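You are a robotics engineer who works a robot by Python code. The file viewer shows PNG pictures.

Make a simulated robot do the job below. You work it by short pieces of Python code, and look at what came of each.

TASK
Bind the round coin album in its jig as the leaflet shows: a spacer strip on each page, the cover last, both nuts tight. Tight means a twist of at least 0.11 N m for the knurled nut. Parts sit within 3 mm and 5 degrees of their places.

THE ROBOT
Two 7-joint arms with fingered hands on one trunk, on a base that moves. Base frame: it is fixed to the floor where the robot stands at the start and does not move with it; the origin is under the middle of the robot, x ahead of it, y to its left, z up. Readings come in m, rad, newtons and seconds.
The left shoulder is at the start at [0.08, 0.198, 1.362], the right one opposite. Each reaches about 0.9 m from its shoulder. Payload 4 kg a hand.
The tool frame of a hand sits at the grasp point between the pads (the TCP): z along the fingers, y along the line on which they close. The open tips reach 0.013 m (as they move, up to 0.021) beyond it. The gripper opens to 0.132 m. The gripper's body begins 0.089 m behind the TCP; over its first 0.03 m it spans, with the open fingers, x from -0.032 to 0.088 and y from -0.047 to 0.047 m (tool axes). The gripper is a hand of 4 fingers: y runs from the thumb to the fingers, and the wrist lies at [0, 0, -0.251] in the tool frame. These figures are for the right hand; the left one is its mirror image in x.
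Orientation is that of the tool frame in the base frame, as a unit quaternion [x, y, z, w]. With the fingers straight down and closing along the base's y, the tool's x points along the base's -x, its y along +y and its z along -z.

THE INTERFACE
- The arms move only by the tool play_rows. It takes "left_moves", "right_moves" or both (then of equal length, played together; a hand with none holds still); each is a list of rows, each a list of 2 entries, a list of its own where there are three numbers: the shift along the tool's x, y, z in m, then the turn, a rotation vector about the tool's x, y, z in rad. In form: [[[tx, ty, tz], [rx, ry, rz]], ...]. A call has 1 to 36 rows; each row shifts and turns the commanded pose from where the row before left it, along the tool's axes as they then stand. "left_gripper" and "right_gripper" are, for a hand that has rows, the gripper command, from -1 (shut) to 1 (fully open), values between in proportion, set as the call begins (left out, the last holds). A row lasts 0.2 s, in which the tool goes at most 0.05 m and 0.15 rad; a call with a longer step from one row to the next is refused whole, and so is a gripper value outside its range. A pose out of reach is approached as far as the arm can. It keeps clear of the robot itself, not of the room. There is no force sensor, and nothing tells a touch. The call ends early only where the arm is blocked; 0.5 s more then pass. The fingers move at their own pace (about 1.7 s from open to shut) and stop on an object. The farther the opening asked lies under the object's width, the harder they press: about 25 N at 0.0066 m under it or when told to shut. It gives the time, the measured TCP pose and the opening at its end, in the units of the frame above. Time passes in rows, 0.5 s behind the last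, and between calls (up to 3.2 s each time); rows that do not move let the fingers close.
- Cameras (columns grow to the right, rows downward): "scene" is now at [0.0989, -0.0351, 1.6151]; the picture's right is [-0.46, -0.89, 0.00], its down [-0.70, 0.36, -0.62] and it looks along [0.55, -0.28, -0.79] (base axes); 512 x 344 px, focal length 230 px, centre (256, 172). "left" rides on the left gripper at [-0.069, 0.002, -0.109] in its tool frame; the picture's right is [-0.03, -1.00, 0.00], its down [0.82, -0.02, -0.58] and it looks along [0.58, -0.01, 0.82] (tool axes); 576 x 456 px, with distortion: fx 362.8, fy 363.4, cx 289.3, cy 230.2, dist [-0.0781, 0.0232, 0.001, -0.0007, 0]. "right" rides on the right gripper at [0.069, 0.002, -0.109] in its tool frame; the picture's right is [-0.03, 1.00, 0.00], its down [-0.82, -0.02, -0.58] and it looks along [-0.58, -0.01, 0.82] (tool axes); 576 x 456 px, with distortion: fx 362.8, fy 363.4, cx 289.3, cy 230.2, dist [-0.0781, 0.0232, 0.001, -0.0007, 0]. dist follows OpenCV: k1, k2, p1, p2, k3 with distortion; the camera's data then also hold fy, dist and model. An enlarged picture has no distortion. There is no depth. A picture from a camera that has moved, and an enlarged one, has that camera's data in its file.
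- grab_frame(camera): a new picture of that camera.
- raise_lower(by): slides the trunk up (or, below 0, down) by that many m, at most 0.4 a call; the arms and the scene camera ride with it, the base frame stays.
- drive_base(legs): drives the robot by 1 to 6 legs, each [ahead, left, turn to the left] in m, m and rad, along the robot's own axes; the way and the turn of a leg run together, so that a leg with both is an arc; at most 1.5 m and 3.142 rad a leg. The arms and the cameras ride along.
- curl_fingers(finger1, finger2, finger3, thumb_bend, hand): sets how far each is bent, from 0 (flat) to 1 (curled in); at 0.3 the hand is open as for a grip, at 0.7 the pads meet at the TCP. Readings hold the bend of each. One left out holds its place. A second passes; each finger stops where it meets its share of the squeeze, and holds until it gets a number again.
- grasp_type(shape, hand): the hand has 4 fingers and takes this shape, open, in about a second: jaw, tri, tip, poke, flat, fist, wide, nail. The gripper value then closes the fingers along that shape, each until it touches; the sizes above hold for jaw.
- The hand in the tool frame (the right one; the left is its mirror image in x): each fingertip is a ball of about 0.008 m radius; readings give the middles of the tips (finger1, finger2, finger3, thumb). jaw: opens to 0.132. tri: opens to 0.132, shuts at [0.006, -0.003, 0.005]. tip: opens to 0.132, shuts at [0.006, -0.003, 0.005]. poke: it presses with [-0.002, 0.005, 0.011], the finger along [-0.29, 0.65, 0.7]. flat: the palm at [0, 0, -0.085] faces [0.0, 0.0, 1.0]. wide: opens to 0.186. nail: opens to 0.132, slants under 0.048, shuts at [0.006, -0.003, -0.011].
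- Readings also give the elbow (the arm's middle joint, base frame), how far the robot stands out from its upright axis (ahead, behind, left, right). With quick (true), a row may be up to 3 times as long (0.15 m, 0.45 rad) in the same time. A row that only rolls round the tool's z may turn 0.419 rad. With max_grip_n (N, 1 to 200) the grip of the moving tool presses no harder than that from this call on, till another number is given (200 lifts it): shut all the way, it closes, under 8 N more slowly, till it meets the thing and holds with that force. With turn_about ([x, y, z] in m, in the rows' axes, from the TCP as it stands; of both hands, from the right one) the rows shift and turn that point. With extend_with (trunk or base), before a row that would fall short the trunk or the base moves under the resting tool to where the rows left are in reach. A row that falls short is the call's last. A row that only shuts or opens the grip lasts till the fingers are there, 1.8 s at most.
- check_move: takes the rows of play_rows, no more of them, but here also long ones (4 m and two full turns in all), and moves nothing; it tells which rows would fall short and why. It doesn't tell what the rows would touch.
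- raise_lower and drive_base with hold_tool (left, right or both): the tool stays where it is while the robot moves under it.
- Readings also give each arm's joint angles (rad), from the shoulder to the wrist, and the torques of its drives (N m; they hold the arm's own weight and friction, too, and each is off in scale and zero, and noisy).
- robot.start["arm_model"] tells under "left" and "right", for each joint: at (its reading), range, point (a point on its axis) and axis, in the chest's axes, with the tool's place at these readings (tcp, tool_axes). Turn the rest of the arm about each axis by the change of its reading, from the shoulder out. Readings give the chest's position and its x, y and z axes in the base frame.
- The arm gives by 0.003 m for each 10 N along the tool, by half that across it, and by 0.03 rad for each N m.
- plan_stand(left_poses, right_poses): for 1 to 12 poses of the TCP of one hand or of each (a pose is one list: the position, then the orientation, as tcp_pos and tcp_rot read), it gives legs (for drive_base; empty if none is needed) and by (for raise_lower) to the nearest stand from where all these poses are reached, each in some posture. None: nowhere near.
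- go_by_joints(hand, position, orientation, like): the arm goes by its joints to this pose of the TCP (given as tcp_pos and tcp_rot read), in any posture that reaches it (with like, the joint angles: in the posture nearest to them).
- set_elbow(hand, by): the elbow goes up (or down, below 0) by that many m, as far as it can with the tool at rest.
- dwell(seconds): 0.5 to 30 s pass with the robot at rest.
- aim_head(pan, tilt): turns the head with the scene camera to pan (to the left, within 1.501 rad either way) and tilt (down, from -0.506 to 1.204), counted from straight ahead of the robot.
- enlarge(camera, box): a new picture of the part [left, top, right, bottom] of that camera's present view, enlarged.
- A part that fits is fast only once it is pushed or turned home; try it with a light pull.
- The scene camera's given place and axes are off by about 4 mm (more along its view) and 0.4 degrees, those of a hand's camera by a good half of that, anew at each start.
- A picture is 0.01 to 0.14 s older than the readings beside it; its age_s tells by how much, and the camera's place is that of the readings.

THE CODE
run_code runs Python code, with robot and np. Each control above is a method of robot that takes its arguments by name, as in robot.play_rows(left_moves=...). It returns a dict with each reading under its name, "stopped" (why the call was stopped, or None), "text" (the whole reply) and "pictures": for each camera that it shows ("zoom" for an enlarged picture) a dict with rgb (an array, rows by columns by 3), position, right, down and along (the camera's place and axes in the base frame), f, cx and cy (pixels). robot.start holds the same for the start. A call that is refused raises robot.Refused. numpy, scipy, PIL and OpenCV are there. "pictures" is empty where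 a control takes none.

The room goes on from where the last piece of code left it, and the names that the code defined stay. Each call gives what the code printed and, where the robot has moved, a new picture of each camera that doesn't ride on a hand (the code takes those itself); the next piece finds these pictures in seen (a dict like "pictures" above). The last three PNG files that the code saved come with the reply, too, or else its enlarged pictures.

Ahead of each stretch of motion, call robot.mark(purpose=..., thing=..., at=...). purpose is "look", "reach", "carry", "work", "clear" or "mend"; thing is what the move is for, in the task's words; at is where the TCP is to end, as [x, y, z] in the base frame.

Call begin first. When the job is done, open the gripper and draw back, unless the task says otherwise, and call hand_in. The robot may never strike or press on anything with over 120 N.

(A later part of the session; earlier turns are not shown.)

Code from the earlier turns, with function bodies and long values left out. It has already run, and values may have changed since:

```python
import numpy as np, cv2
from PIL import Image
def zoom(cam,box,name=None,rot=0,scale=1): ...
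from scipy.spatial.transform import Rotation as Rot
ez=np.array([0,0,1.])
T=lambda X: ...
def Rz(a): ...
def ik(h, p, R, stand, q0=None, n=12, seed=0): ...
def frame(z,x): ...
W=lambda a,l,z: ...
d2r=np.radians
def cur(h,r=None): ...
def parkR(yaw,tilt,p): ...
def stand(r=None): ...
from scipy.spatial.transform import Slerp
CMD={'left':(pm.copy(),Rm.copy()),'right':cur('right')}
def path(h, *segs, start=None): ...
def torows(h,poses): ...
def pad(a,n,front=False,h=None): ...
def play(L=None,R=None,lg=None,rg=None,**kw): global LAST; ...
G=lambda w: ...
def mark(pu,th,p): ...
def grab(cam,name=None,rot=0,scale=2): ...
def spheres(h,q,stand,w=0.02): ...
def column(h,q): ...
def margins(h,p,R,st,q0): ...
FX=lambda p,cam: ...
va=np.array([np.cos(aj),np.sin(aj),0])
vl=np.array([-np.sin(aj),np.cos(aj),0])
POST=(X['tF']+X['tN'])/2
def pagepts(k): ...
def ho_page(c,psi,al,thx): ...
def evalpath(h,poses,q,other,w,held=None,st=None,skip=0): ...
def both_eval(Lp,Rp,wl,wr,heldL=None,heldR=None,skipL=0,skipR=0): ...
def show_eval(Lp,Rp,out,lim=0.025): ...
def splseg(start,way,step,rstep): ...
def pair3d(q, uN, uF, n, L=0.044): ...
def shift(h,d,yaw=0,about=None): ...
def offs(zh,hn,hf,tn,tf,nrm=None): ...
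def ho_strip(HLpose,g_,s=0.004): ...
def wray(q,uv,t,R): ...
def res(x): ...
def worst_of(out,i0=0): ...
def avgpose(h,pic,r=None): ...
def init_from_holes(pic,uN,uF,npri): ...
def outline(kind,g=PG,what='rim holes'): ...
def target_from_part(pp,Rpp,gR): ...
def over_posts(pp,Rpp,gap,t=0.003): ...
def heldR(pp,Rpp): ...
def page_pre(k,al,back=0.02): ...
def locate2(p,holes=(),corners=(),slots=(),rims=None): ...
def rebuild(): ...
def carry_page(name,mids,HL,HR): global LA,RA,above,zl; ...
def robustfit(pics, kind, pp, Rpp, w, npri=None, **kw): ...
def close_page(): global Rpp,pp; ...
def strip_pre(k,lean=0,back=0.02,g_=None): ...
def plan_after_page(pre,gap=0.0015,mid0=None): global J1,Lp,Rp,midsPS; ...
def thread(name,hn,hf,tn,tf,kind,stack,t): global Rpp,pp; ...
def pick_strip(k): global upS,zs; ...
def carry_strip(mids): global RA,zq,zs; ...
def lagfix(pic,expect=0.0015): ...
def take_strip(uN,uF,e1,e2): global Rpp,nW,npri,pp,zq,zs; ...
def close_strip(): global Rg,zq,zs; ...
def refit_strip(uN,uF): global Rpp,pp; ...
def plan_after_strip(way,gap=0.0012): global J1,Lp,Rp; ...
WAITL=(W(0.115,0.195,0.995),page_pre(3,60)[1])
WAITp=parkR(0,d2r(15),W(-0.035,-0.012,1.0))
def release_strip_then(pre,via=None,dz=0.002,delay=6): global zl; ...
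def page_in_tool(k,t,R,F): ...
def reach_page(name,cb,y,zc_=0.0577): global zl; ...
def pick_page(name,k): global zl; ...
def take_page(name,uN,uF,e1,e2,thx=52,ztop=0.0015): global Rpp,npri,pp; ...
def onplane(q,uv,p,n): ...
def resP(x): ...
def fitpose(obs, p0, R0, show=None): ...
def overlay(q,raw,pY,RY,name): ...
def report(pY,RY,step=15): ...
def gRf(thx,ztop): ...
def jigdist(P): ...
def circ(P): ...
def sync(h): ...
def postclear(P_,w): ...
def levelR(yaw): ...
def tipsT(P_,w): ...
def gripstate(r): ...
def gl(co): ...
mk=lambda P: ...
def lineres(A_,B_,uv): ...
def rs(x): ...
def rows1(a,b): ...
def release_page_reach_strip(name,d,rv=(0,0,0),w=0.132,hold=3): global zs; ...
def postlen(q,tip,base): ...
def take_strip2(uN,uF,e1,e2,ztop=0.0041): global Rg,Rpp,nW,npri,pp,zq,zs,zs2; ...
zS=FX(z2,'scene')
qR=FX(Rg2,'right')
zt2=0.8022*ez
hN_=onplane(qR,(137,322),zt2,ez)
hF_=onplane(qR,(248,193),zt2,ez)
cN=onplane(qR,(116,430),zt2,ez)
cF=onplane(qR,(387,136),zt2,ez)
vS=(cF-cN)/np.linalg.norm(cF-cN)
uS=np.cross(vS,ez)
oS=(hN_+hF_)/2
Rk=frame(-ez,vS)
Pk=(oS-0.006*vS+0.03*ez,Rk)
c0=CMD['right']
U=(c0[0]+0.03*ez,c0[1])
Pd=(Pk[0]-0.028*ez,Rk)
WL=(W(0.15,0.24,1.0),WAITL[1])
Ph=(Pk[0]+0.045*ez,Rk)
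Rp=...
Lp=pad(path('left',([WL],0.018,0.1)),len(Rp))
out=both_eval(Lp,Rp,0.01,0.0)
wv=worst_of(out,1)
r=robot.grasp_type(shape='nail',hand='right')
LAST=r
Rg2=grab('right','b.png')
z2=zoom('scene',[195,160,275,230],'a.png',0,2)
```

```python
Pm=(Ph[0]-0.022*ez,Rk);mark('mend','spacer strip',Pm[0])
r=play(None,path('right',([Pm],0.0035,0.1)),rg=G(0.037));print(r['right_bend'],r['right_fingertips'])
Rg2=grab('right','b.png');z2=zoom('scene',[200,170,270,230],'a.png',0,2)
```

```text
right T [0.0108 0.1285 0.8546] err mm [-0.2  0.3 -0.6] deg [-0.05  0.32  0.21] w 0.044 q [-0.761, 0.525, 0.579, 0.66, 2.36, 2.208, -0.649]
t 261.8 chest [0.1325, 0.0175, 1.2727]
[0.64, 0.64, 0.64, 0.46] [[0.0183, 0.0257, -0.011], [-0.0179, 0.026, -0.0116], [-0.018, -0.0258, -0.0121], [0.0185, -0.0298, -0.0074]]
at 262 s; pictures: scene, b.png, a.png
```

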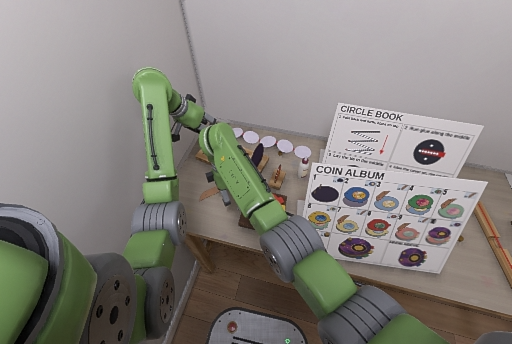

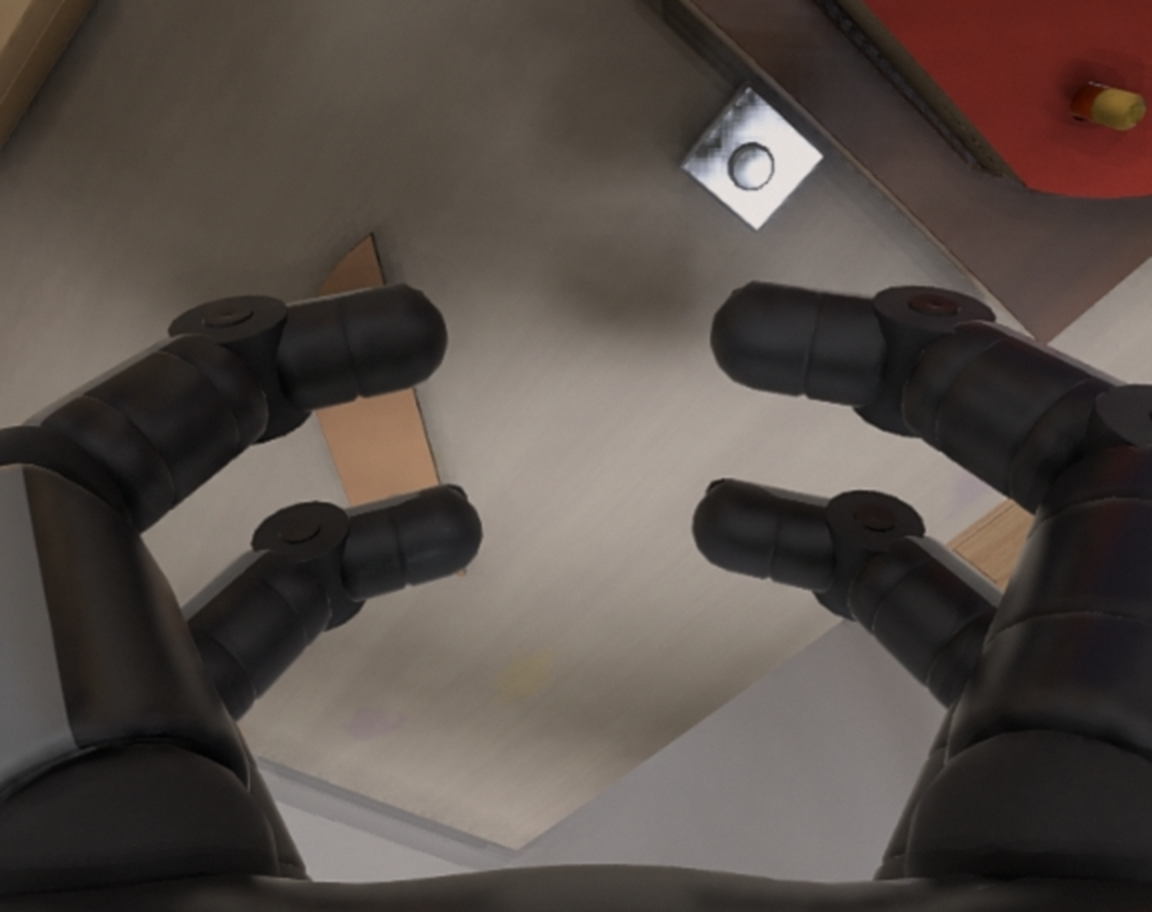

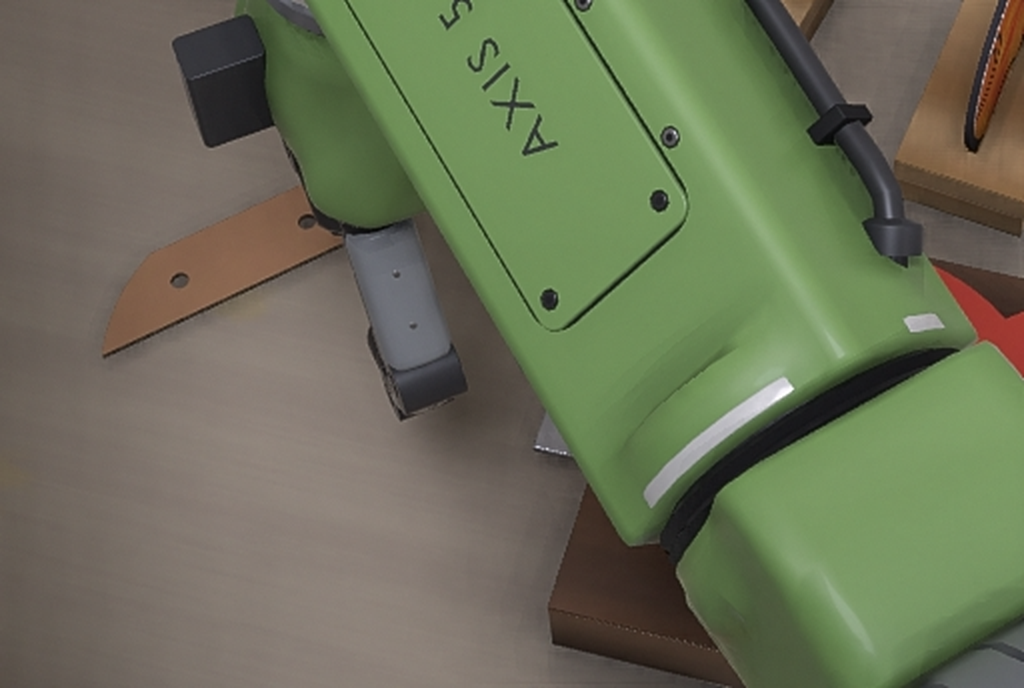

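```python
import inspect
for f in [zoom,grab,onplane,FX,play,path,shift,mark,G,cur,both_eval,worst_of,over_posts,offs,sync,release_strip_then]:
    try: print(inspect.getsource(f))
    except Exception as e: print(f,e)
za=zoom('scene',[170,150,290,240],'za',0,2)
Ra=grab('right')
print({k:(np.round(v,4) if not isinstance(v,(str,dict,type(None))) else v) for k,v in LAST.items() if k not in('pictures','text')})
```

```text
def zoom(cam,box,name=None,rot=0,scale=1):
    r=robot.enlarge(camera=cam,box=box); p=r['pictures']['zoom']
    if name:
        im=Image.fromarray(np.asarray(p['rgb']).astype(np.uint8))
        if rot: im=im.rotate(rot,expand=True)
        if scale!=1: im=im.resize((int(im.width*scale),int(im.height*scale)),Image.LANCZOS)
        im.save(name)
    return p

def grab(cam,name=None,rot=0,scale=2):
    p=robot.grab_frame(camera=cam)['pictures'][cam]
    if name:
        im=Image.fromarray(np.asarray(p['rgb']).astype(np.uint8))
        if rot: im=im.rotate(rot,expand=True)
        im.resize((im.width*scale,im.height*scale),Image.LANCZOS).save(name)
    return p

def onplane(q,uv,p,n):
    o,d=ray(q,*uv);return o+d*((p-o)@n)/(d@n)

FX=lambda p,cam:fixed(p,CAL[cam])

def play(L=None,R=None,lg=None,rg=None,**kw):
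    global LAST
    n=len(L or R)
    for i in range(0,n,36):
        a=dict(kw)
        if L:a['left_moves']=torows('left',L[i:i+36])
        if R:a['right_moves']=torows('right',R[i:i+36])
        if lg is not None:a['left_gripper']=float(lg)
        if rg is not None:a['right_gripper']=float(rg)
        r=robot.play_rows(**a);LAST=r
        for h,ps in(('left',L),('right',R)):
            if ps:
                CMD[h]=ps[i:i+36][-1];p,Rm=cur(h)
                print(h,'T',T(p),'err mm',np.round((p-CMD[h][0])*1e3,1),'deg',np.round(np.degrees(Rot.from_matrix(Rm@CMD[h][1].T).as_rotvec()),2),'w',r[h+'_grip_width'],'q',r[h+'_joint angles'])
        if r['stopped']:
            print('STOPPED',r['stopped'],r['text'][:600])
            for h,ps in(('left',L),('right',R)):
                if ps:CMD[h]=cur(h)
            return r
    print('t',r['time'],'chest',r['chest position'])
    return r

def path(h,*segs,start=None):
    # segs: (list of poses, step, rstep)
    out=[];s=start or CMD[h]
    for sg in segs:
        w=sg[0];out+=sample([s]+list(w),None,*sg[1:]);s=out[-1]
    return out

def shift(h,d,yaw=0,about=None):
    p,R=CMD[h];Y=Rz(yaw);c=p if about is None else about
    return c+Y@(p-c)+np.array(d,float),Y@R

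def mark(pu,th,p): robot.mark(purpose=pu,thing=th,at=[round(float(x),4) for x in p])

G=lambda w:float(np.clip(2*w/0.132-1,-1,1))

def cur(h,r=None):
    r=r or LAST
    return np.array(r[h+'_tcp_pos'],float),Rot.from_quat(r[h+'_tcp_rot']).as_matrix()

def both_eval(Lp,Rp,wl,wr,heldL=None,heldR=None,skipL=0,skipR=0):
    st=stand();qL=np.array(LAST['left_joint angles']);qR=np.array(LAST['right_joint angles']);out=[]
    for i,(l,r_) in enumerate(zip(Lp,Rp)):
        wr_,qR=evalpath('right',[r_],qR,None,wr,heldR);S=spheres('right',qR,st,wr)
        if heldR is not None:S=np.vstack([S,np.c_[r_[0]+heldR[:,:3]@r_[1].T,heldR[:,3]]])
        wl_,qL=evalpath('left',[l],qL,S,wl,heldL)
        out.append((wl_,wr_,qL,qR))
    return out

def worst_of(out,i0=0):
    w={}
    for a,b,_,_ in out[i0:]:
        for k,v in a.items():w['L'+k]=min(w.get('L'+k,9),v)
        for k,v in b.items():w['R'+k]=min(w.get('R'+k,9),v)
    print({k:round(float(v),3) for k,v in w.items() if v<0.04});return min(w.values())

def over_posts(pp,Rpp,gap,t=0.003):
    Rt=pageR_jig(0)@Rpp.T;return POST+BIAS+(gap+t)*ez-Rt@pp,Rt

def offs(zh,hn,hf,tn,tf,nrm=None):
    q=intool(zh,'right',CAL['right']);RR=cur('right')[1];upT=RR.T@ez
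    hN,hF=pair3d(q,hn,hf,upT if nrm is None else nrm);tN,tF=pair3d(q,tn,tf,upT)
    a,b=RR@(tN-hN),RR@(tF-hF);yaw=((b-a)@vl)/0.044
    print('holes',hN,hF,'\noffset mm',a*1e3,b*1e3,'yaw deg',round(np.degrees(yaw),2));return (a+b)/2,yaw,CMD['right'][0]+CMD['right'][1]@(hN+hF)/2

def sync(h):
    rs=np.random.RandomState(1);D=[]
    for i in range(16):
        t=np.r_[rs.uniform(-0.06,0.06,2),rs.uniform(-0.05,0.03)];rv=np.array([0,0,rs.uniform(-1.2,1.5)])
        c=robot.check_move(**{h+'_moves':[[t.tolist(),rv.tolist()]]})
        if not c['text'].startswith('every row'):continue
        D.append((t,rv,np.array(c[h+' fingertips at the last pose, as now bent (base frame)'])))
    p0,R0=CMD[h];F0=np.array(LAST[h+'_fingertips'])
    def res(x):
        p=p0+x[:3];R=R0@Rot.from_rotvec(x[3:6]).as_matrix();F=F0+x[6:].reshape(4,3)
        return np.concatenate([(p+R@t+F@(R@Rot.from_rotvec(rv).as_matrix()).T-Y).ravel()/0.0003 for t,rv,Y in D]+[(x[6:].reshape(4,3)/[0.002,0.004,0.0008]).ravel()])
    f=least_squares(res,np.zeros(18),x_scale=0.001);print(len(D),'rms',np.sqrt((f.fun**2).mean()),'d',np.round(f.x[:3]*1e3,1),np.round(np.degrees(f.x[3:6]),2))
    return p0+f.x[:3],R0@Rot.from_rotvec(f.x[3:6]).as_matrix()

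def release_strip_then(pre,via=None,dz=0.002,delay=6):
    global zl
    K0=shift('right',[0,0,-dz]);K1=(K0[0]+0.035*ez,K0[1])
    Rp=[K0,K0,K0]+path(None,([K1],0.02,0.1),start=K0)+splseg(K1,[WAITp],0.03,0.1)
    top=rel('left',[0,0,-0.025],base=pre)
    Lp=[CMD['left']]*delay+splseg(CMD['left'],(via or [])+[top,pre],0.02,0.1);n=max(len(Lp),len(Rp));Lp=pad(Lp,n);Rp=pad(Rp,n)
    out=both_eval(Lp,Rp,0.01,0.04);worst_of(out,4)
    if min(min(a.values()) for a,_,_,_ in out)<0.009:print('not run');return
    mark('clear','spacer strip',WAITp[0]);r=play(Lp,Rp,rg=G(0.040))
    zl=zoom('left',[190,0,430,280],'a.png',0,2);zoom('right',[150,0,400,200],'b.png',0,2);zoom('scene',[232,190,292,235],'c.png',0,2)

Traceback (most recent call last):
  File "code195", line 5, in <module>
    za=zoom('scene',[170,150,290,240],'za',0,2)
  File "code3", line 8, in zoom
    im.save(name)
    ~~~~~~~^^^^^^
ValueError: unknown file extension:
at 262 s; pictures: 601_zoom.png
```

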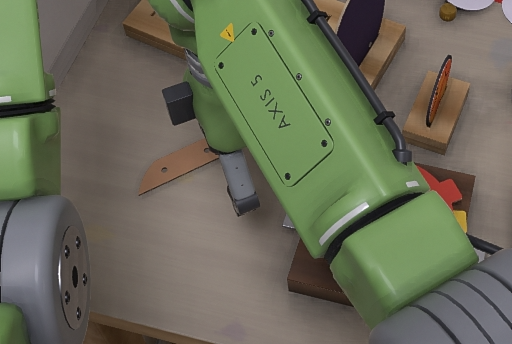

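```python
za=zoom('scene',[190,170,250,215],'a.png',0,2)
Ra=grab('right','b.png')
La=grab('left','c.png')
print({k:(np.round(v,4) if not isinstance(v,(str,dict,type(None))) else v) for k,v in LAST.items() if k not in('pictures','text')})
```

```text
{'stopped': None, 'time': np.float64(261.8), 'left_tcp_pos': array([0.8153, 0.1168, 1.001 ]), 'left_tcp_rot': array([ 0.933, -0.25 ,  0.239,  0.103]), 'left_grip_width': np.float64(0.0098), 'left_shape': 'jaw', 'left_bend': array([0.67, 0.67, 0.67, 0.67]), 'left_fingertips': array([[-0.0176,  0.0133,  0.0052],
       [ 0.0175,  0.0136,  0.005 ],
       [ 0.0181, -0.0138,  0.0047],
       [-0.0191, -0.0128,  0.005 ]]), 'left_joint angles': array([ 0.307,  0.213,  0.784,  1.285,  1.199, -2.334, -1.089]), 'left_joint torques': array([-0.39, 12.15,  9.15,  6.19,  0.33,  0.51,  0.18]), 'left_elbow': array([0.4566, 0.1845, 1.048 ]), 'right_tcp_pos': array([0.6475, 0.0602, 0.8546]), 'right_tcp_rot': array([ 0.818, -0.576, -0.002,  0.002]), 'right_grip_width': np.float64(0.044), 'right_shape': 'nail', 'right_bend': array([0.64, 0.64, 0.64, 0.46]), 'right_fingertips': array([[ 0.0183,  0.0257, -0.011 ],
       [-0.0179,  0.026 , -0.0116],
       [-0.018 , -0.0258, -0.0121],
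       [ 0.0185, -0.0298, -0.0074]]), 'right_joint angles': array([-0.761,  0.525,  0.579,  0.66 ,  2.36 ,  2.208, -0.649]), 'right_joint torques': array([ 0.61, 12.32, 13.86,  8.21,  0.02, -0.03, -0.04]), 'right_elbow': array([ 0.3736, -0.0789,  1.0859]), "right joints allow a turn about the tool's z of": array([ 3.665, -2.443]), 'trunk travel left (down, up)': array([-0.681,  0.159]), 'robot x, y, heading': array([ 0.1287,  0.0187, -0.285 ]), 'stands out': array([0.664, 0.275, 0.399, 0.292]), 'chest position': array([0.1325, 0.0175, 1.2727]), 'chest axes': array([[ 0.9598, -0.2805, -0.0026],
       [ 0.2805,  0.9598, -0.0015],
       [ 0.003 ,  0.0007,  1.    ]]), 'head pan, tilt': array([0.201, 0.932])}
at 262 s; pictures: a.png, b.png, c.png
```

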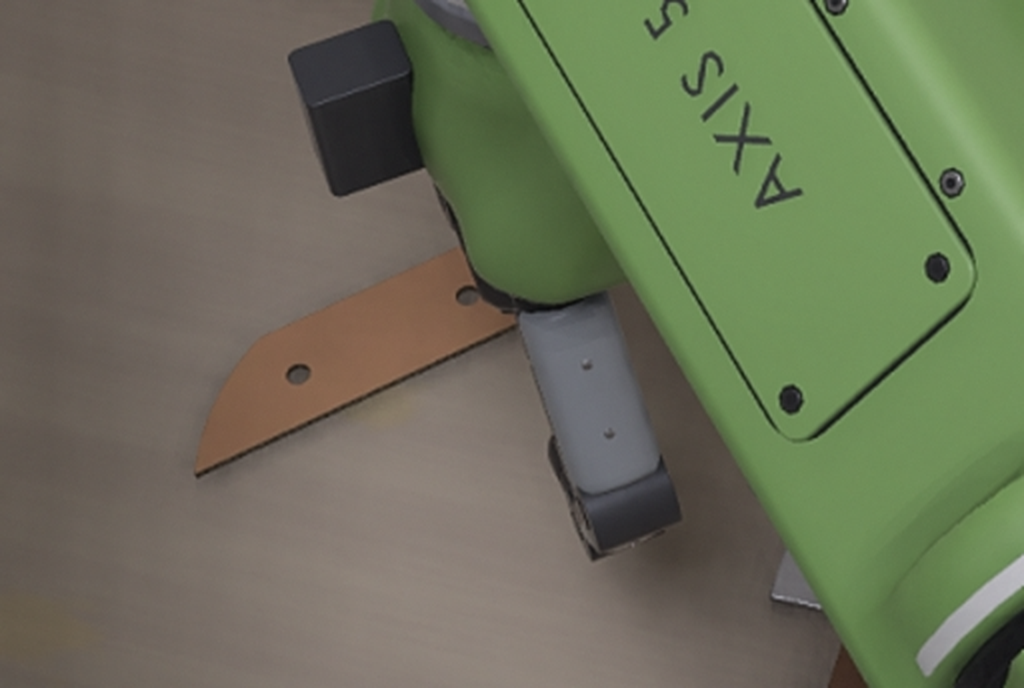

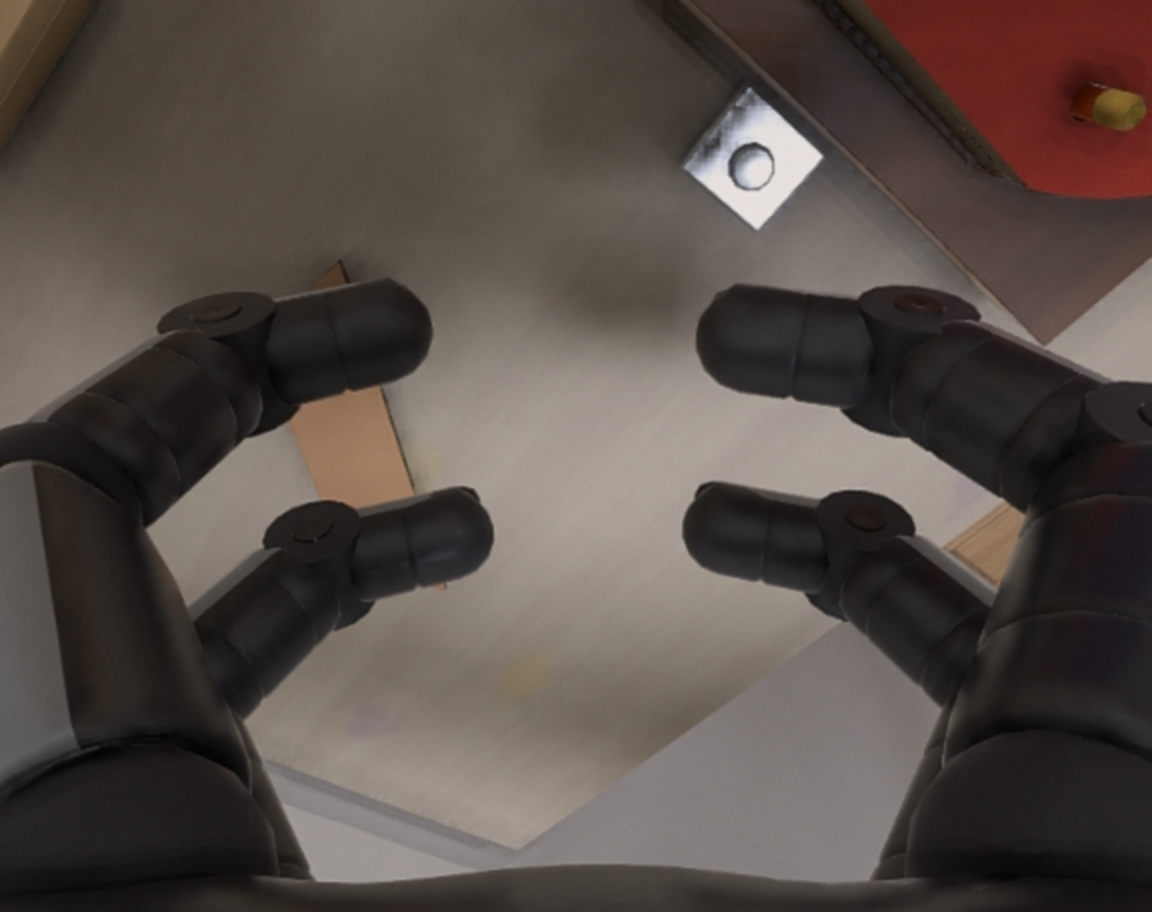

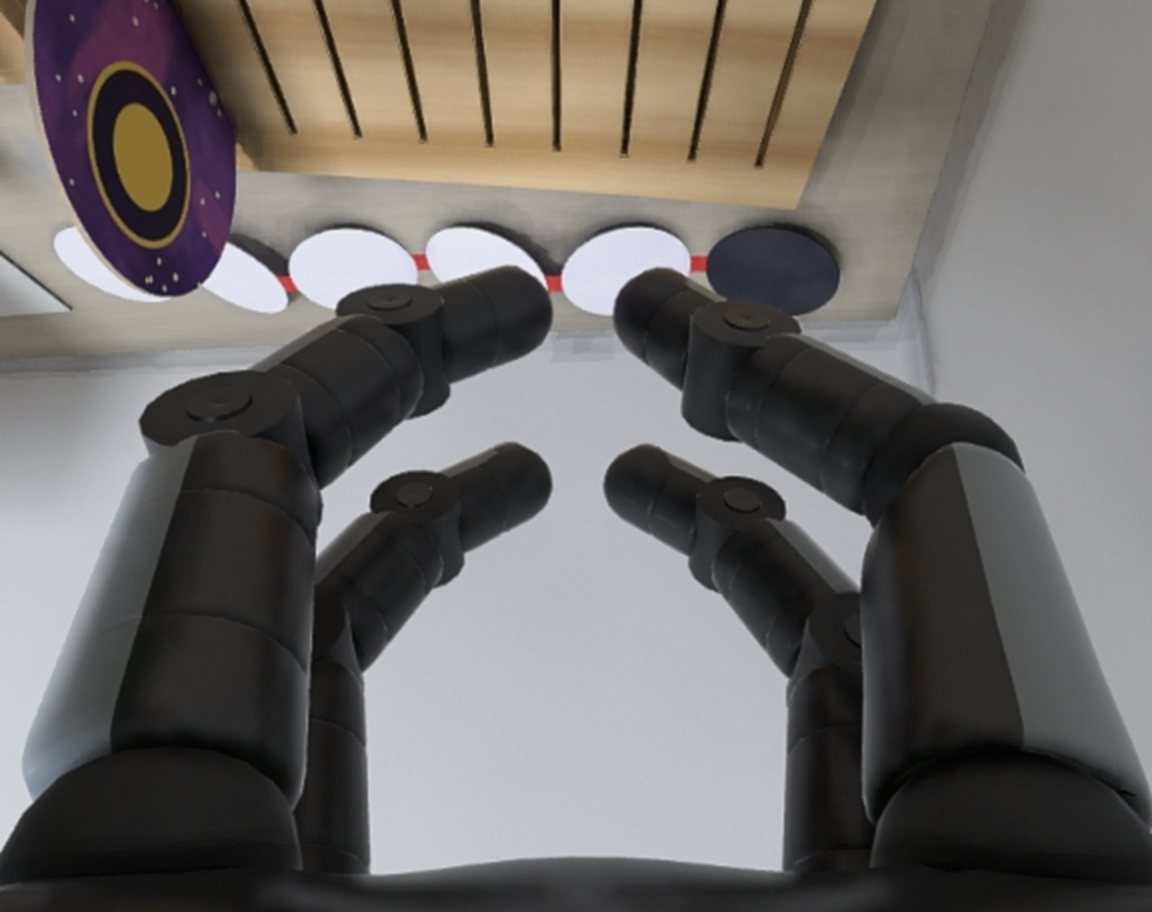

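```python
P0=0.8022*ez
def Tp(pic,cam,uv): return T(onplane(FX(pic,cam),uv,P0,ez))
print('z2',[Tp(z2,'scene',u) for u in [(179,281),(307,221),(104,355)]])
print('za',[Tp(za,'scene',u) for u in [(298,374),(468,295),(196,474)]])
print('Rg2',[Tp(Rg2,'right',u) for u in [(372,235),(464,574)]])
print('Ra',[Tp(Ra,'right',u) for u in [(341,261),(446,589)]])
for p in (Rg2,Ra,z2,za): print({k:(np.round(v,4) if k not in('rgb','model') else None) for k,v in p.items()})
zb=zoom('scene',[190,170,250,215],'a.png',0,2)
Rb=grab('right','b.png')
Image.fromarray(np.asarray(Rg2['rgb']).astype(np.uint8)).resize((1152,912),Image.LANCZOS).save('c.png')
```

```text
z2 [array([0.0168, 0.219 , 0.8022]), array([0.0481, 0.1874, 0.8022]), array([-0.014 ,  0.2317,  0.8022])]
za [array([0.017 , 0.2188, 0.8022]), array([0.0479, 0.1873, 0.8022]), array([-0.0143,  0.2318,  0.8022])]
Rg2 [array([0.0573, 0.1459, 0.8022]), array([-0.0152,  0.2224,  0.8022])]
Ra [array([0.0603, 0.1556, 0.8022]), array([-0.014 ,  0.2313,  0.8022])]
{'position': array([ 0.6697, -0.0053,  0.9636]), 'right': array([-0.9499, -0.3124,  0.0045]), 'down': array([-0.2527,  0.7769,  0.5767]), 'along': array([-0.1835,  0.5467, -0.817 ]), 'f': np.float64(362.8), 'cx': np.float64(289.3), 'cy': np.float64(230.2), 'fy': np.float64(363.4), 'dist': array([-0.0781,  0.0232,  0.001 , -0.0007,  0.    ]), 'model': None, 'age_s': np.float64(0.101), 'rgb': None}
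{'position': array([ 0.6698, -0.0053,  0.9636]), 'right': array([-0.95  , -0.3123,  0.0045]), 'down': array([-0.2526,  0.7769,  0.5767]), 'along': array([-0.1835,  0.5467, -0.817 ]), 'f': np.float64(362.8), 'cx': np.float64(289.3), 'cy': np.float64(230.2), 'fy': np.float64(363.4), 'dist': array([-0.0781,  0.0232,  0.001 , -0.0007,  0.    ]), 'model': None, 'age_s': np.float64(0.101), 'rgb': None}
{'position': array([0.237 , 0.0026, 1.5245]), 'right': array([-0.0844, -0.9964,  0.001 ]), 'down': array([-0.8013,  0.0673, -0.5945]), 'along': array([ 0.5923, -0.051 , -0.8041]), 'f': np.float64(1319.4), 'cx': np.float64(376.4), 'cy': np.float64(11.5), 'age_s': np.float64(0.097), 'rgb': None}
{'position': array([0.237 , 0.0026, 1.5245]), 'right': array([-0.0844, -0.9964,  0.001 ]), 'down': array([-0.8013,  0.0673, -0.5945]), 'along': array([ 0.5923, -0.051 , -0.8041]), 'f': np.float64(1759.2), 'cx': np.float64(531.2), 'cy': np.float64(15.3), 'age_s': np.float64(0.097), 'rgb': None}
at 262 s; pictures: a.png, b.png, c.png
```

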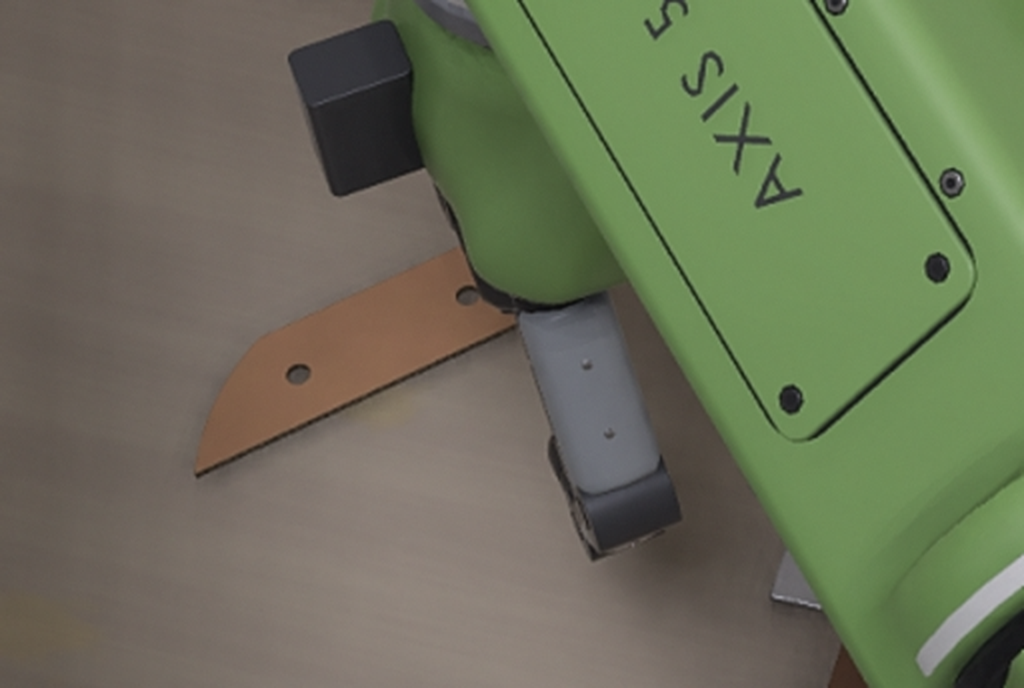

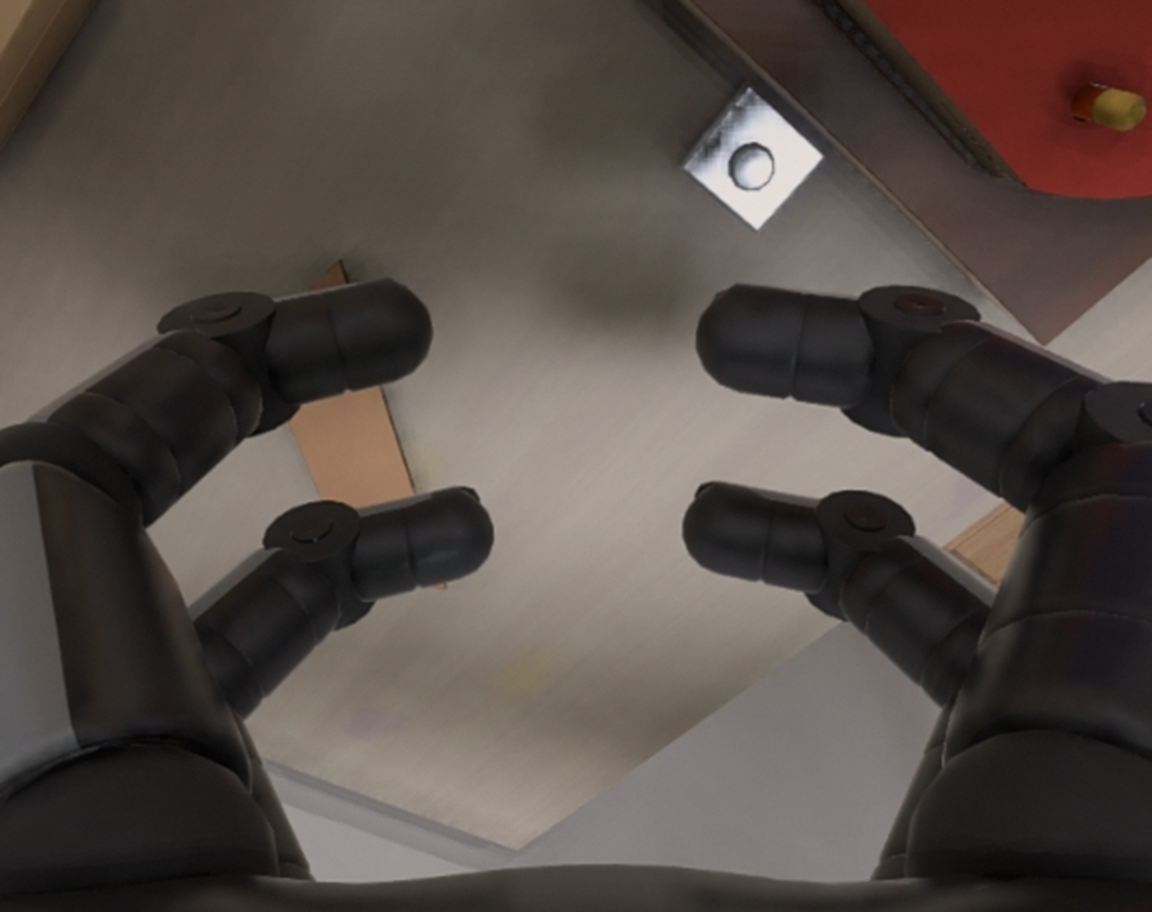

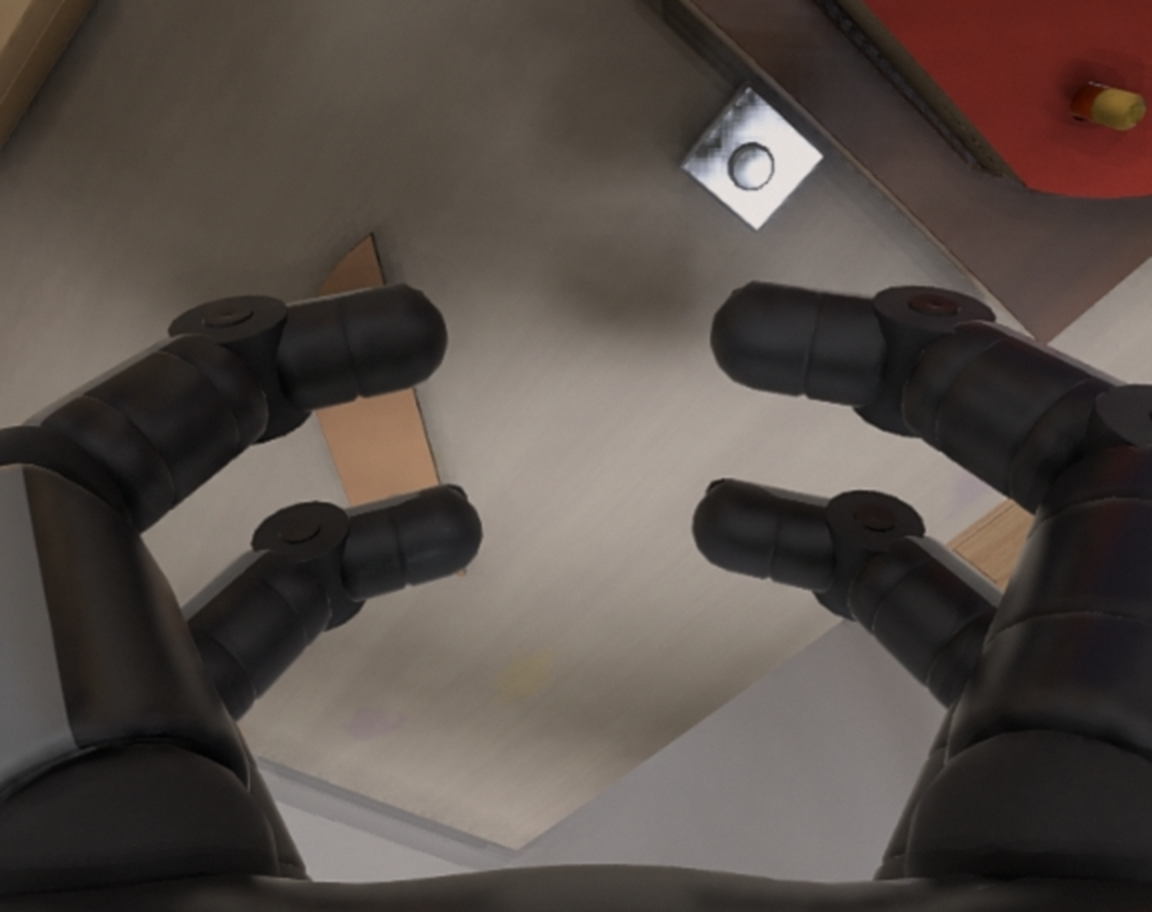

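```python
r=robot.grab_frame(camera='right'); print({k:v for k,v in r.items() if k!='pictures'})
print([T(onplane(FX(Ra,'right'),u,0.8*ez,ez)) for u in [(270,762),(517,850),(840,625)]])
print([T(onplane(FX(La,'left'),u,0.8*ez,ez)) for u in [(990,5),(897,318),(875,5),(799,208)]])
zs=zoom('scene',[120,120,290,280],'a.png',0,2)
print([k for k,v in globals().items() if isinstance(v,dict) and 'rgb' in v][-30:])
```

```text
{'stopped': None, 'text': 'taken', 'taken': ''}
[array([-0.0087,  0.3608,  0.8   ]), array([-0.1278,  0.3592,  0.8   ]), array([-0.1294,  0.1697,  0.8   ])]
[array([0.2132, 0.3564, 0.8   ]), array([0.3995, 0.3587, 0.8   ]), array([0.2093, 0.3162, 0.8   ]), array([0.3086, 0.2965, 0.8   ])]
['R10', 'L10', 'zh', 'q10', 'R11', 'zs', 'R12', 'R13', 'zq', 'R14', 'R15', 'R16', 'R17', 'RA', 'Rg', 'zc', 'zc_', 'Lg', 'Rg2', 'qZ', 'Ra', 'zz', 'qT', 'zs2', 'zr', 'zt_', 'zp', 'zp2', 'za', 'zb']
at 262 s; pictures: a.png
```

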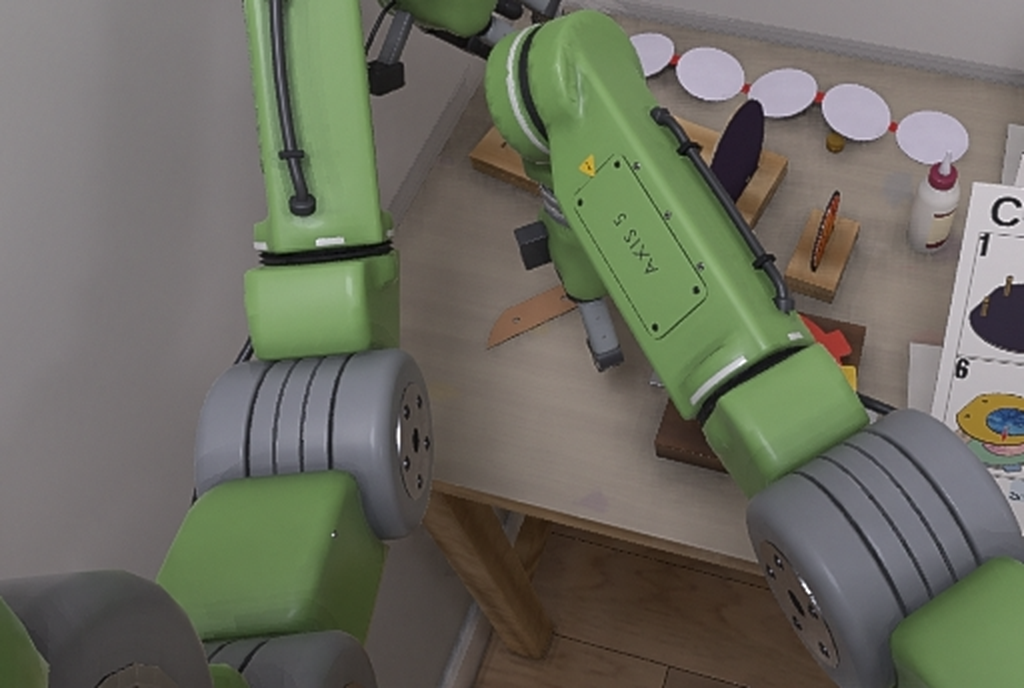

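```python
hN_,hF_=[onplane(FX(za,'scene'),u,P0,ez) for u in [(298,374),(468,295)]]
cF_,cN_=[onplane(FX(Ra,'right'),u,P0,ez) for u in [(341,261),(446,589)]]
vS=(cF_-cN_)/np.linalg.norm(cF_-cN_); cS=(cF_+cN_)/2+0.0135*np.cross(ez,vS)
print(T(cS),T((hN_+hF_)/2),np.degrees(np.arctan2(vS@vl,vS@va)))
Rk=frame(-ez,vS); print(Rk, CMD['right'][1])
tgt=(np.r_[cS[:2],0.83],Rk)
Rp=splseg(CMD['right'],[tgt],0.03,0.1)+path(None,([(np.r_[cS[:2],0.80],Rk)],0.01,0.1),start=tgt)
out=both_eval([CMD['left']]*len(Rp),Rp,0.01,0.04)
for a,b,ql,qr in out: print({k:round(float(v),3) for k,v in a.items() if v<0.05},{k:round(float(v),3) for k,v in b.items() if v<0.05},np.round(qr,2))
```

```text
[0.0328 0.2029 0.8022] [0.0324 0.2031 0.8022] -45.568239902971285
[[ 0.4294 -0.9031 -0.    ]
 [-0.9031 -0.4294 -0.    ]
 [ 0.      0.     -1.    ]] [[ 0.3337 -0.9427 -0.    ]
 [-0.9427 -0.3337 -0.    ]
 [ 0.      0.     -1.    ]]
{'wall': 0.03, 'arms': 0.03} {'table': 0.034, 'jig': 0.045} [-0.78  0.67  0.43  0.58  2.44  2.08 -0.58]
{'wall': 0.03, 'arms': 0.01} {'table': 0.026} [-0.8   0.88  0.23  0.47  2.52  1.92 -0.51]
{'wall': 0.03, 'arms': 0.01} {'ik': -0.02} [-0.8   0.88  0.23  0.47  2.52  1.92 -0.51]
{'wall': 0.03, 'arms': 0.01} {'ik': -0.02} [-0.8   0.88  0.23  0.47  2.52  1.92 -0.51]
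{'wall': 0.03, 'arms': 0.01} {'ik': -0.02} [-0.8   0.88  0.23  0.47  2.52  1.92 -0.51]
{'wall': 0.03, 'arms': 0.01} {'ik': -0.02} [-0.8   0.88  0.23  0.47  2.52  1.92 -0.51]
at 262 s; pictures: none, as the robot has not moved
```

```python
c=robot.check_move(right_moves=torows('right',Rp)); print(c['text'])
st=stand()
for dz in (0,-0.03,-0.05,-0.08):
    s2=(st[0],st[1],st[2],st[3]+dz)
    s=ik('right',np.r_[cS[:2],0.80],Rk,s2,q0=np.array(LAST['right_joint angles']))
    print('R',dz,[np.round(x[0],2) for x in s][:1])
for sg in (1,-1):
    for nm,pos,vv in (('strip',np.r_[cS[:2],0.80],vS),('post',np.r_[POST[:2],0.85],va)):
        s=ik('left',pos,frame(-ez,sg*vv),st,q0=np.array(LAST['left_joint angles']))
        print('L',sg,nm,[(np.round(x[0],2),column('left',x[0])) for x in s][:3])
```

```text
right hand would fall short: row 3, 5, 6 (row 3: the arm is stretched; short by 0.01 m and 0.017 rad; no clear posture reaches the last pose from here; it does with the base 0.071 m ahead and 0.071 to the left; it does with the tool turned by [0.227, -0.471, 0.0] rad about the base axes; with extend_with the robot looks for a place from which the rows are in reach)
right fingertips at the last pose, as now bent (base frame): [[0.677, 0.096, 0.811], [0.662, 0.129, 0.811], [0.707, 0.15, 0.811], [0.729, 0.12, 0.808]]
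R 0 []
R -0.03 []
R -0.05 []
R -0.08 [array([-0.82,  1.12,  0.08,  0.35,  2.54,  1.89, -0.51])]
L 1 strip [(array([ 0.14,  0.11,  0.41,  1.41,  0.98, -2.5 , -1.57]), 0.054)]
L 1 post [(array([-0.25, -0.23,  0.99,  1.21,  1.07, -2.61, -0.29]), 0.034)]
L -1 strip [(array([ 0.14, -0.13,  0.95,  0.97,  0.81, -2.25,  1.4 ]), 0.033)]
L -1 post []
at 262 s; pictures: scene
```

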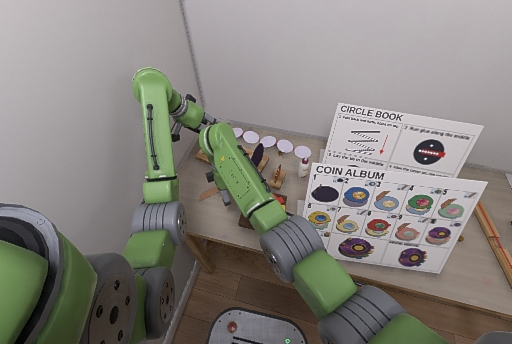

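```python
qL=np.array(LAST['left_joint angles']);SR=spheres('right',LAST['right_joint angles'],stand(),0.04)
w_,_=evalpath('left',[CMD['left']],qL,SR,0.132);print({k:round(float(v),3) for k,v in w_.items()})
assert min(w_.values())>0.01
mark('mend','spacer strip',CMD['left'][0])
LAST=robot.grasp_type(shape='nail',hand='left');print(LAST['time'],LAST['left_fingertips'],LAST['right_fingertips'],LAST['stopped'])
zb=zoom('scene',[190,170,250,215],'a.png',0,2)
```

```text
{'leaf': 0.292, 'wall': 0.03, 'table': 0.174, 'jig': 0.192, 'coin': 0.218, 'bottle': 0.265, 'pages': 0.114, 'rack': 0.149, 'arms': 0.043, 'col': 0.057, 'sing': 0.186, 'q6': 0.08}
262.9 [[-0.019, 0.0719, 0.0055], [0.0177, 0.0719, 0.0062], [0.0183, -0.0722, 0.0067], [-0.0194, -0.0714, 0.0061]] [[0.0183, 0.0202, -0.0123], [-0.0182, 0.0206, -0.0127], [-0.0176, -0.0211, -0.0135], [0.0181, -0.0226, -0.0115]] None
at 263 s; pictures: scene, a.png
```

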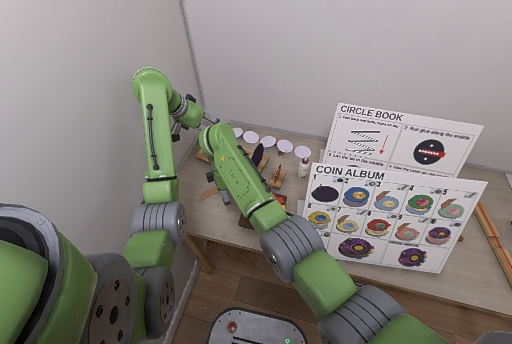

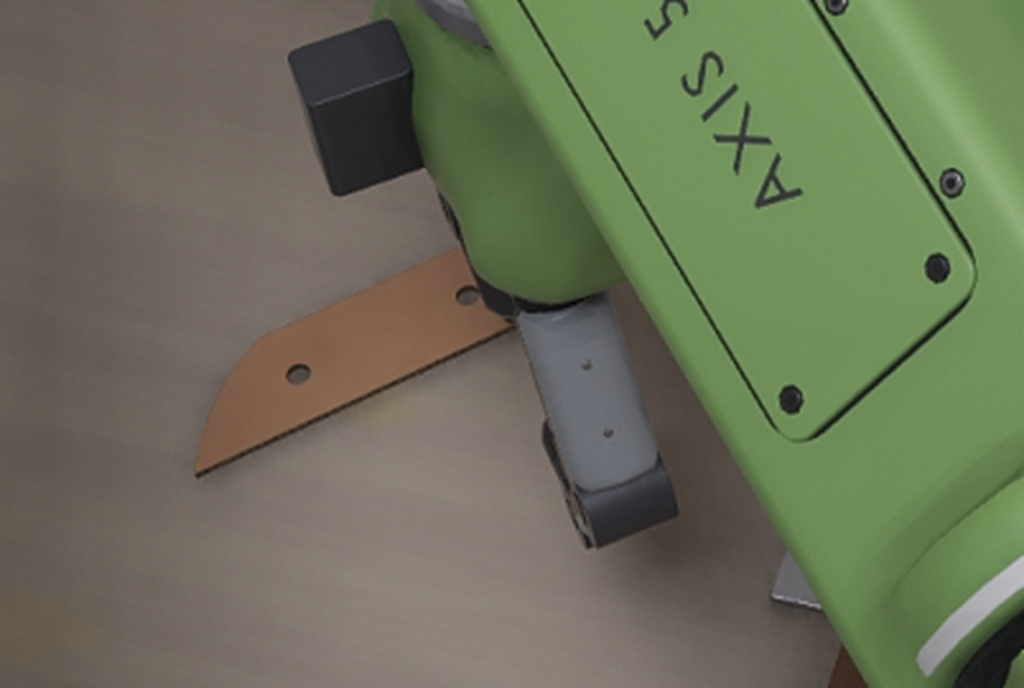

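```python
print(LAST['right_grip_width'],LAST['left_grip_width'],LAST['right_bend'])
print('WAITp',T(WAITp[0]),WAITp[1])
HL0,HR0=ho_page(W(0.02,0.11,0.93),d2r(20),d2r(62),d2r(52));print('HR',T(HR0[0]),HR0[1],'\nHL',T(HL0[0]),HL0[1])
print(CMD['right'][1])
```

```text
0.0333 0.123 [0.68, 0.68, 0.68, 0.5]
WAITp [-0.035 -0.012  1.   ] [[ 0.9133 -0.3256  0.2447]
 [-0.3145 -0.9455 -0.0843]
 [ 0.2588  0.     -0.9659]]
HR [0.02  0.11  0.932] [[ 0.9877 -0.1564  0.    ]
 [-0.1564 -0.9877  0.    ]
 [ 0.      0.     -1.    ]] 
HL [-0.034   0.0903  0.93  ] [[ 0.0175  0.      0.9998]
 [-0.9998  0.      0.0175]
 [ 0.     -1.      0.    ]]
[[ 0.3337 -0.9427 -0.    ]
 [-0.9427 -0.3337 -0.    ]
 [ 0.      0.     -1.    ]]
at 263 s; pictures: none, as the robot has not moved
```

```python
st=stand();qL=np.array(LAST['left_joint angles']);qR=np.array(LAST['right_joint angles'])
RkL=frame(-ez,vS);RpL=frame(-ez,va)
PK=(np.r_[cS[:2],0.80],RkL);PPo=(np.r_[POST[:2],0.852],RpL)
qa=ik('left',*PK,st,q0=qL)[0][0];qb=ik('left',*PPo,st,q0=qa)[0][0]
SL=np.vstack([spheres('left',qa,st,0.04),spheres('left',qb,st,0.04)])
print(evalpath('left',[PK],qL,None,0.04)[0],evalpath('left',[PPo],qa,None,0.04)[0])
res=[]
for a in(-0.06,-0.1,-0.14):
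  for l in(-0.06,-0.1,-0.14):
    for z in(0.96,1.0,1.05):
      for yaw in(-50,-25,0):
        for tilt in(0,15):
          P_=parkR(d2r(yaw),d2r(tilt),W(a,l,z));w_,q=evalpath('right',[P_],qR,SL,0.06)
          res.append((min(w_.values()),a,l,z,yaw,tilt,{k:round(float(v),3) for k,v in w_.items() if v<0.06},np.round(q,2)))
res.sort(key=lambda x:-x[0])
for x in res[:14]:print(x)
```

```text
{'leaf': 0.2615729970164349, 'wall': 0.08605751907128018, 'table': -0.004656106723456092, 'jig': 0.07792581547455675, 'coin': 0.18925946920565534, 'bottle': 0.2666477066218816, 'pages': 0.09687342147004657, 'rack': 0.05359688315599598, 'col': 0.054, 'sing': np.float64(0.1999616549554608), 'q6': np.float64(0.05407189695851098)} {'leaf': 0.10624278770735675, 'wall': 0.17709698523381553, 'table': 0.0393648273355336, 'jig': 0.013874655473537258, 'coin': 0.07684299845260431, 'bottle': 0.15958764934621275, 'pages': 0.09139913171748014, 'rack': 0.08464107506837454, 'col': 0.036, 'sing': np.float64(0.2153927784223967), 'q6': np.float64(0.025138540458006165)}
(np.float64(0.046925591633429777), -0.1, -0.1, 0.96, 0, 15, {'leaf': 0.05, 'col': 0.047, 'q6': 0.047}, array([-0.65, -0.94,  1.6 ,  1.5 ,  1.94,  2.55, -1.98]))
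(np.float64(0.04440378085805434), -0.14, -0.14, 0.96, 0, 15, {'col': 0.047, 'q6': 0.044}, array([-0.62, -1.15,  1.52,  1.8 ,  1.93,  2.56, -2.02]))
(0.044, -0.1, -0.14, 0.96, 0, 15, {'leaf': 0.051, 'col': 0.044, 'q6': 0.05}, array([-0.52, -1.03,  1.57,  1.62,  1.99,  2.52, -2.07]))
(np.float64(0.03877273604984668), -0.14, -0.1, 0.96, 0, 15, {'col': 0.05, 'q6': 0.039}, array([-0.75, -1.05,  1.57,  1.65,  1.87,  2.6 , -1.93]))
(0.031603284445138, -0.06, -0.1, 0.96, -25, 15, {'leaf': 0.032, 'arms': 0.044, 'col': 0.047, 'q6': 0.034}, array([-0.62, -0.72,  1.64,  1.2 ,  1.79,  2.63, -1.68]))
(0.026, -0.14, -0.06, 0.96, 0, 15, {'arms': 0.026, 'col': 0.05, 'q6': 0.035}, array([-0.86, -0.94,  1.6 ,  1.49,  1.83,  2.62, -1.86]))
(0.025, -0.1, -0.06, 0.96, 0, 15, {'leaf': 0.053, 'arms': 0.025, 'col': 0.05, 'q6': 0.048}, array([-0.75, -0.84,  1.63,  1.34,  1.93,  2.54, -1.88]))
(0.019646206128766976, -0.06, -0.14, 0.96, 0, 15, {'leaf': 0.02, 'col': 0.041}, array([-0.45, -0.93,  1.66,  1.41,  2.08,  2.44, -2.07]))
(np.float64(0.01880615996585493), -0.1, -0.14, 0.96, -25, 15, {'leaf': 0.037, 'col': 0.046, 'q6': 0.019}, array([-0.6 , -0.94,  1.59,  1.52,  1.71,  2.73, -1.8 ]))
(0.017, -0.1, -0.06, 0.96, -25, 15, {'arms': 0.017, 'col': 0.05, 'q6': 0.017}, array([-0.8 , -0.73,  1.65,  1.21,  1.67,  2.75, -1.62]))
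(0.016, -0.06, -0.06, 0.96, 0, 15, {'leaf': 0.022, 'arms': 0.016, 'col': 0.048, 'q6': 0.058}, array([-0.66, -0.7 ,  1.64,  1.19,  2.  ,  2.47, -1.9 ]))
(0.015950391043019003, -0.06, -0.1, 0.96, 0, 15, {'leaf': 0.016, 'arms': 0.047, 'col': 0.045}, array([-0.56, -0.83,  1.66,  1.3 ,  2.03,  2.45, -1.98]))
(np.float64(0.015018756922992682), -0.1, -0.1, 0.96, -25, 15, {'leaf': 0.056, 'arms': 0.056, 'col': 0.049, 'q6': 0.015}, array([-0.71, -0.85,  1.62,  1.37,  1.67,  2.76, -1.72]))
(0.012, -0.06, -0.06, 1.0, 0, 15, {'leaf': 0.038, 'arms': 0.012, 'col': 0.048, 'q6': 0.013}, array([-0.66, -0.62,  1.65,  1.21,  1.74,  2.78, -2.18]))
at 263 s; pictures: none, as the robot has not moved
```

```python
PARK=parkR(0,d2r(20),W(-0.1,-0.1,0.96))
midR=(W(-0.03,0.06,0.92),parkR(d2r(-25),d2r(12),0)[1])
Rp=splseg(CMD['right'],[midR,PARK],0.035,0.12)
HOV=(np.r_[cS[:2],0.84],RkL)
midL=(W(0.07,0.215,0.93),Slerp([0,1],Rot.from_matrix([CMD['left'][1],RkL]))(0.7).as_matrix())
Lp=[CMD['left']]*2+splseg(CMD['left'],[midL,HOV],0.025,0.12)
n=max(len(Lp),len(Rp));Lp=pad(Lp,n);Rp=pad(Rp,n);print(n)
out=both_eval(Lp,Rp,0.08,0.04);m_=worst_of(out);print(np.round(out[-1][2],2),np.round(out[-1][3],2))
c=robot.check_move(left_moves=torows('left',Lp),right_moves=torows('right',Rp));print(c['text'][:300])
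if m_>0.012 and c['text'].startswith('every row'):
    mark('mend','spacer strip',HOV[0]);r=play(Lp,Rp,lg=G(0.038),max_grip_n=200)
    print(LAST['left_fingertips'],LAST['right_fingertips'])
    Lg=grab('left','a.png');zb=zoom('scene',[190,170,250,215],'b.png',0,2)
```

```text
11
{'Lwall': 0.03, 'Ltable': 0.027, 'Larms': 0.037, 'Lq6': 0.01, 'Rjig': 0.034}
[ 0.14  0.06  0.6   1.36  1.14 -2.7  -1.41] [-0.7  -1.03  1.6   1.56  2.01  2.37 -1.81]
every row is in reach
left fingertips at the last pose, as now bent (base frame): [[0.62, 0.106, 0.834], [0.635, 0.073, 0.835], [0.767, 0.136, 0.834], [0.752, 0.17, 0.835]]
right fingertips at the last pose, as now bent (base frame): [[0.474, -0.144, 0.979], [0.442, -0.133, 0.966], [0.455, -0.093, 0
at 263 s; pictures: scene
```

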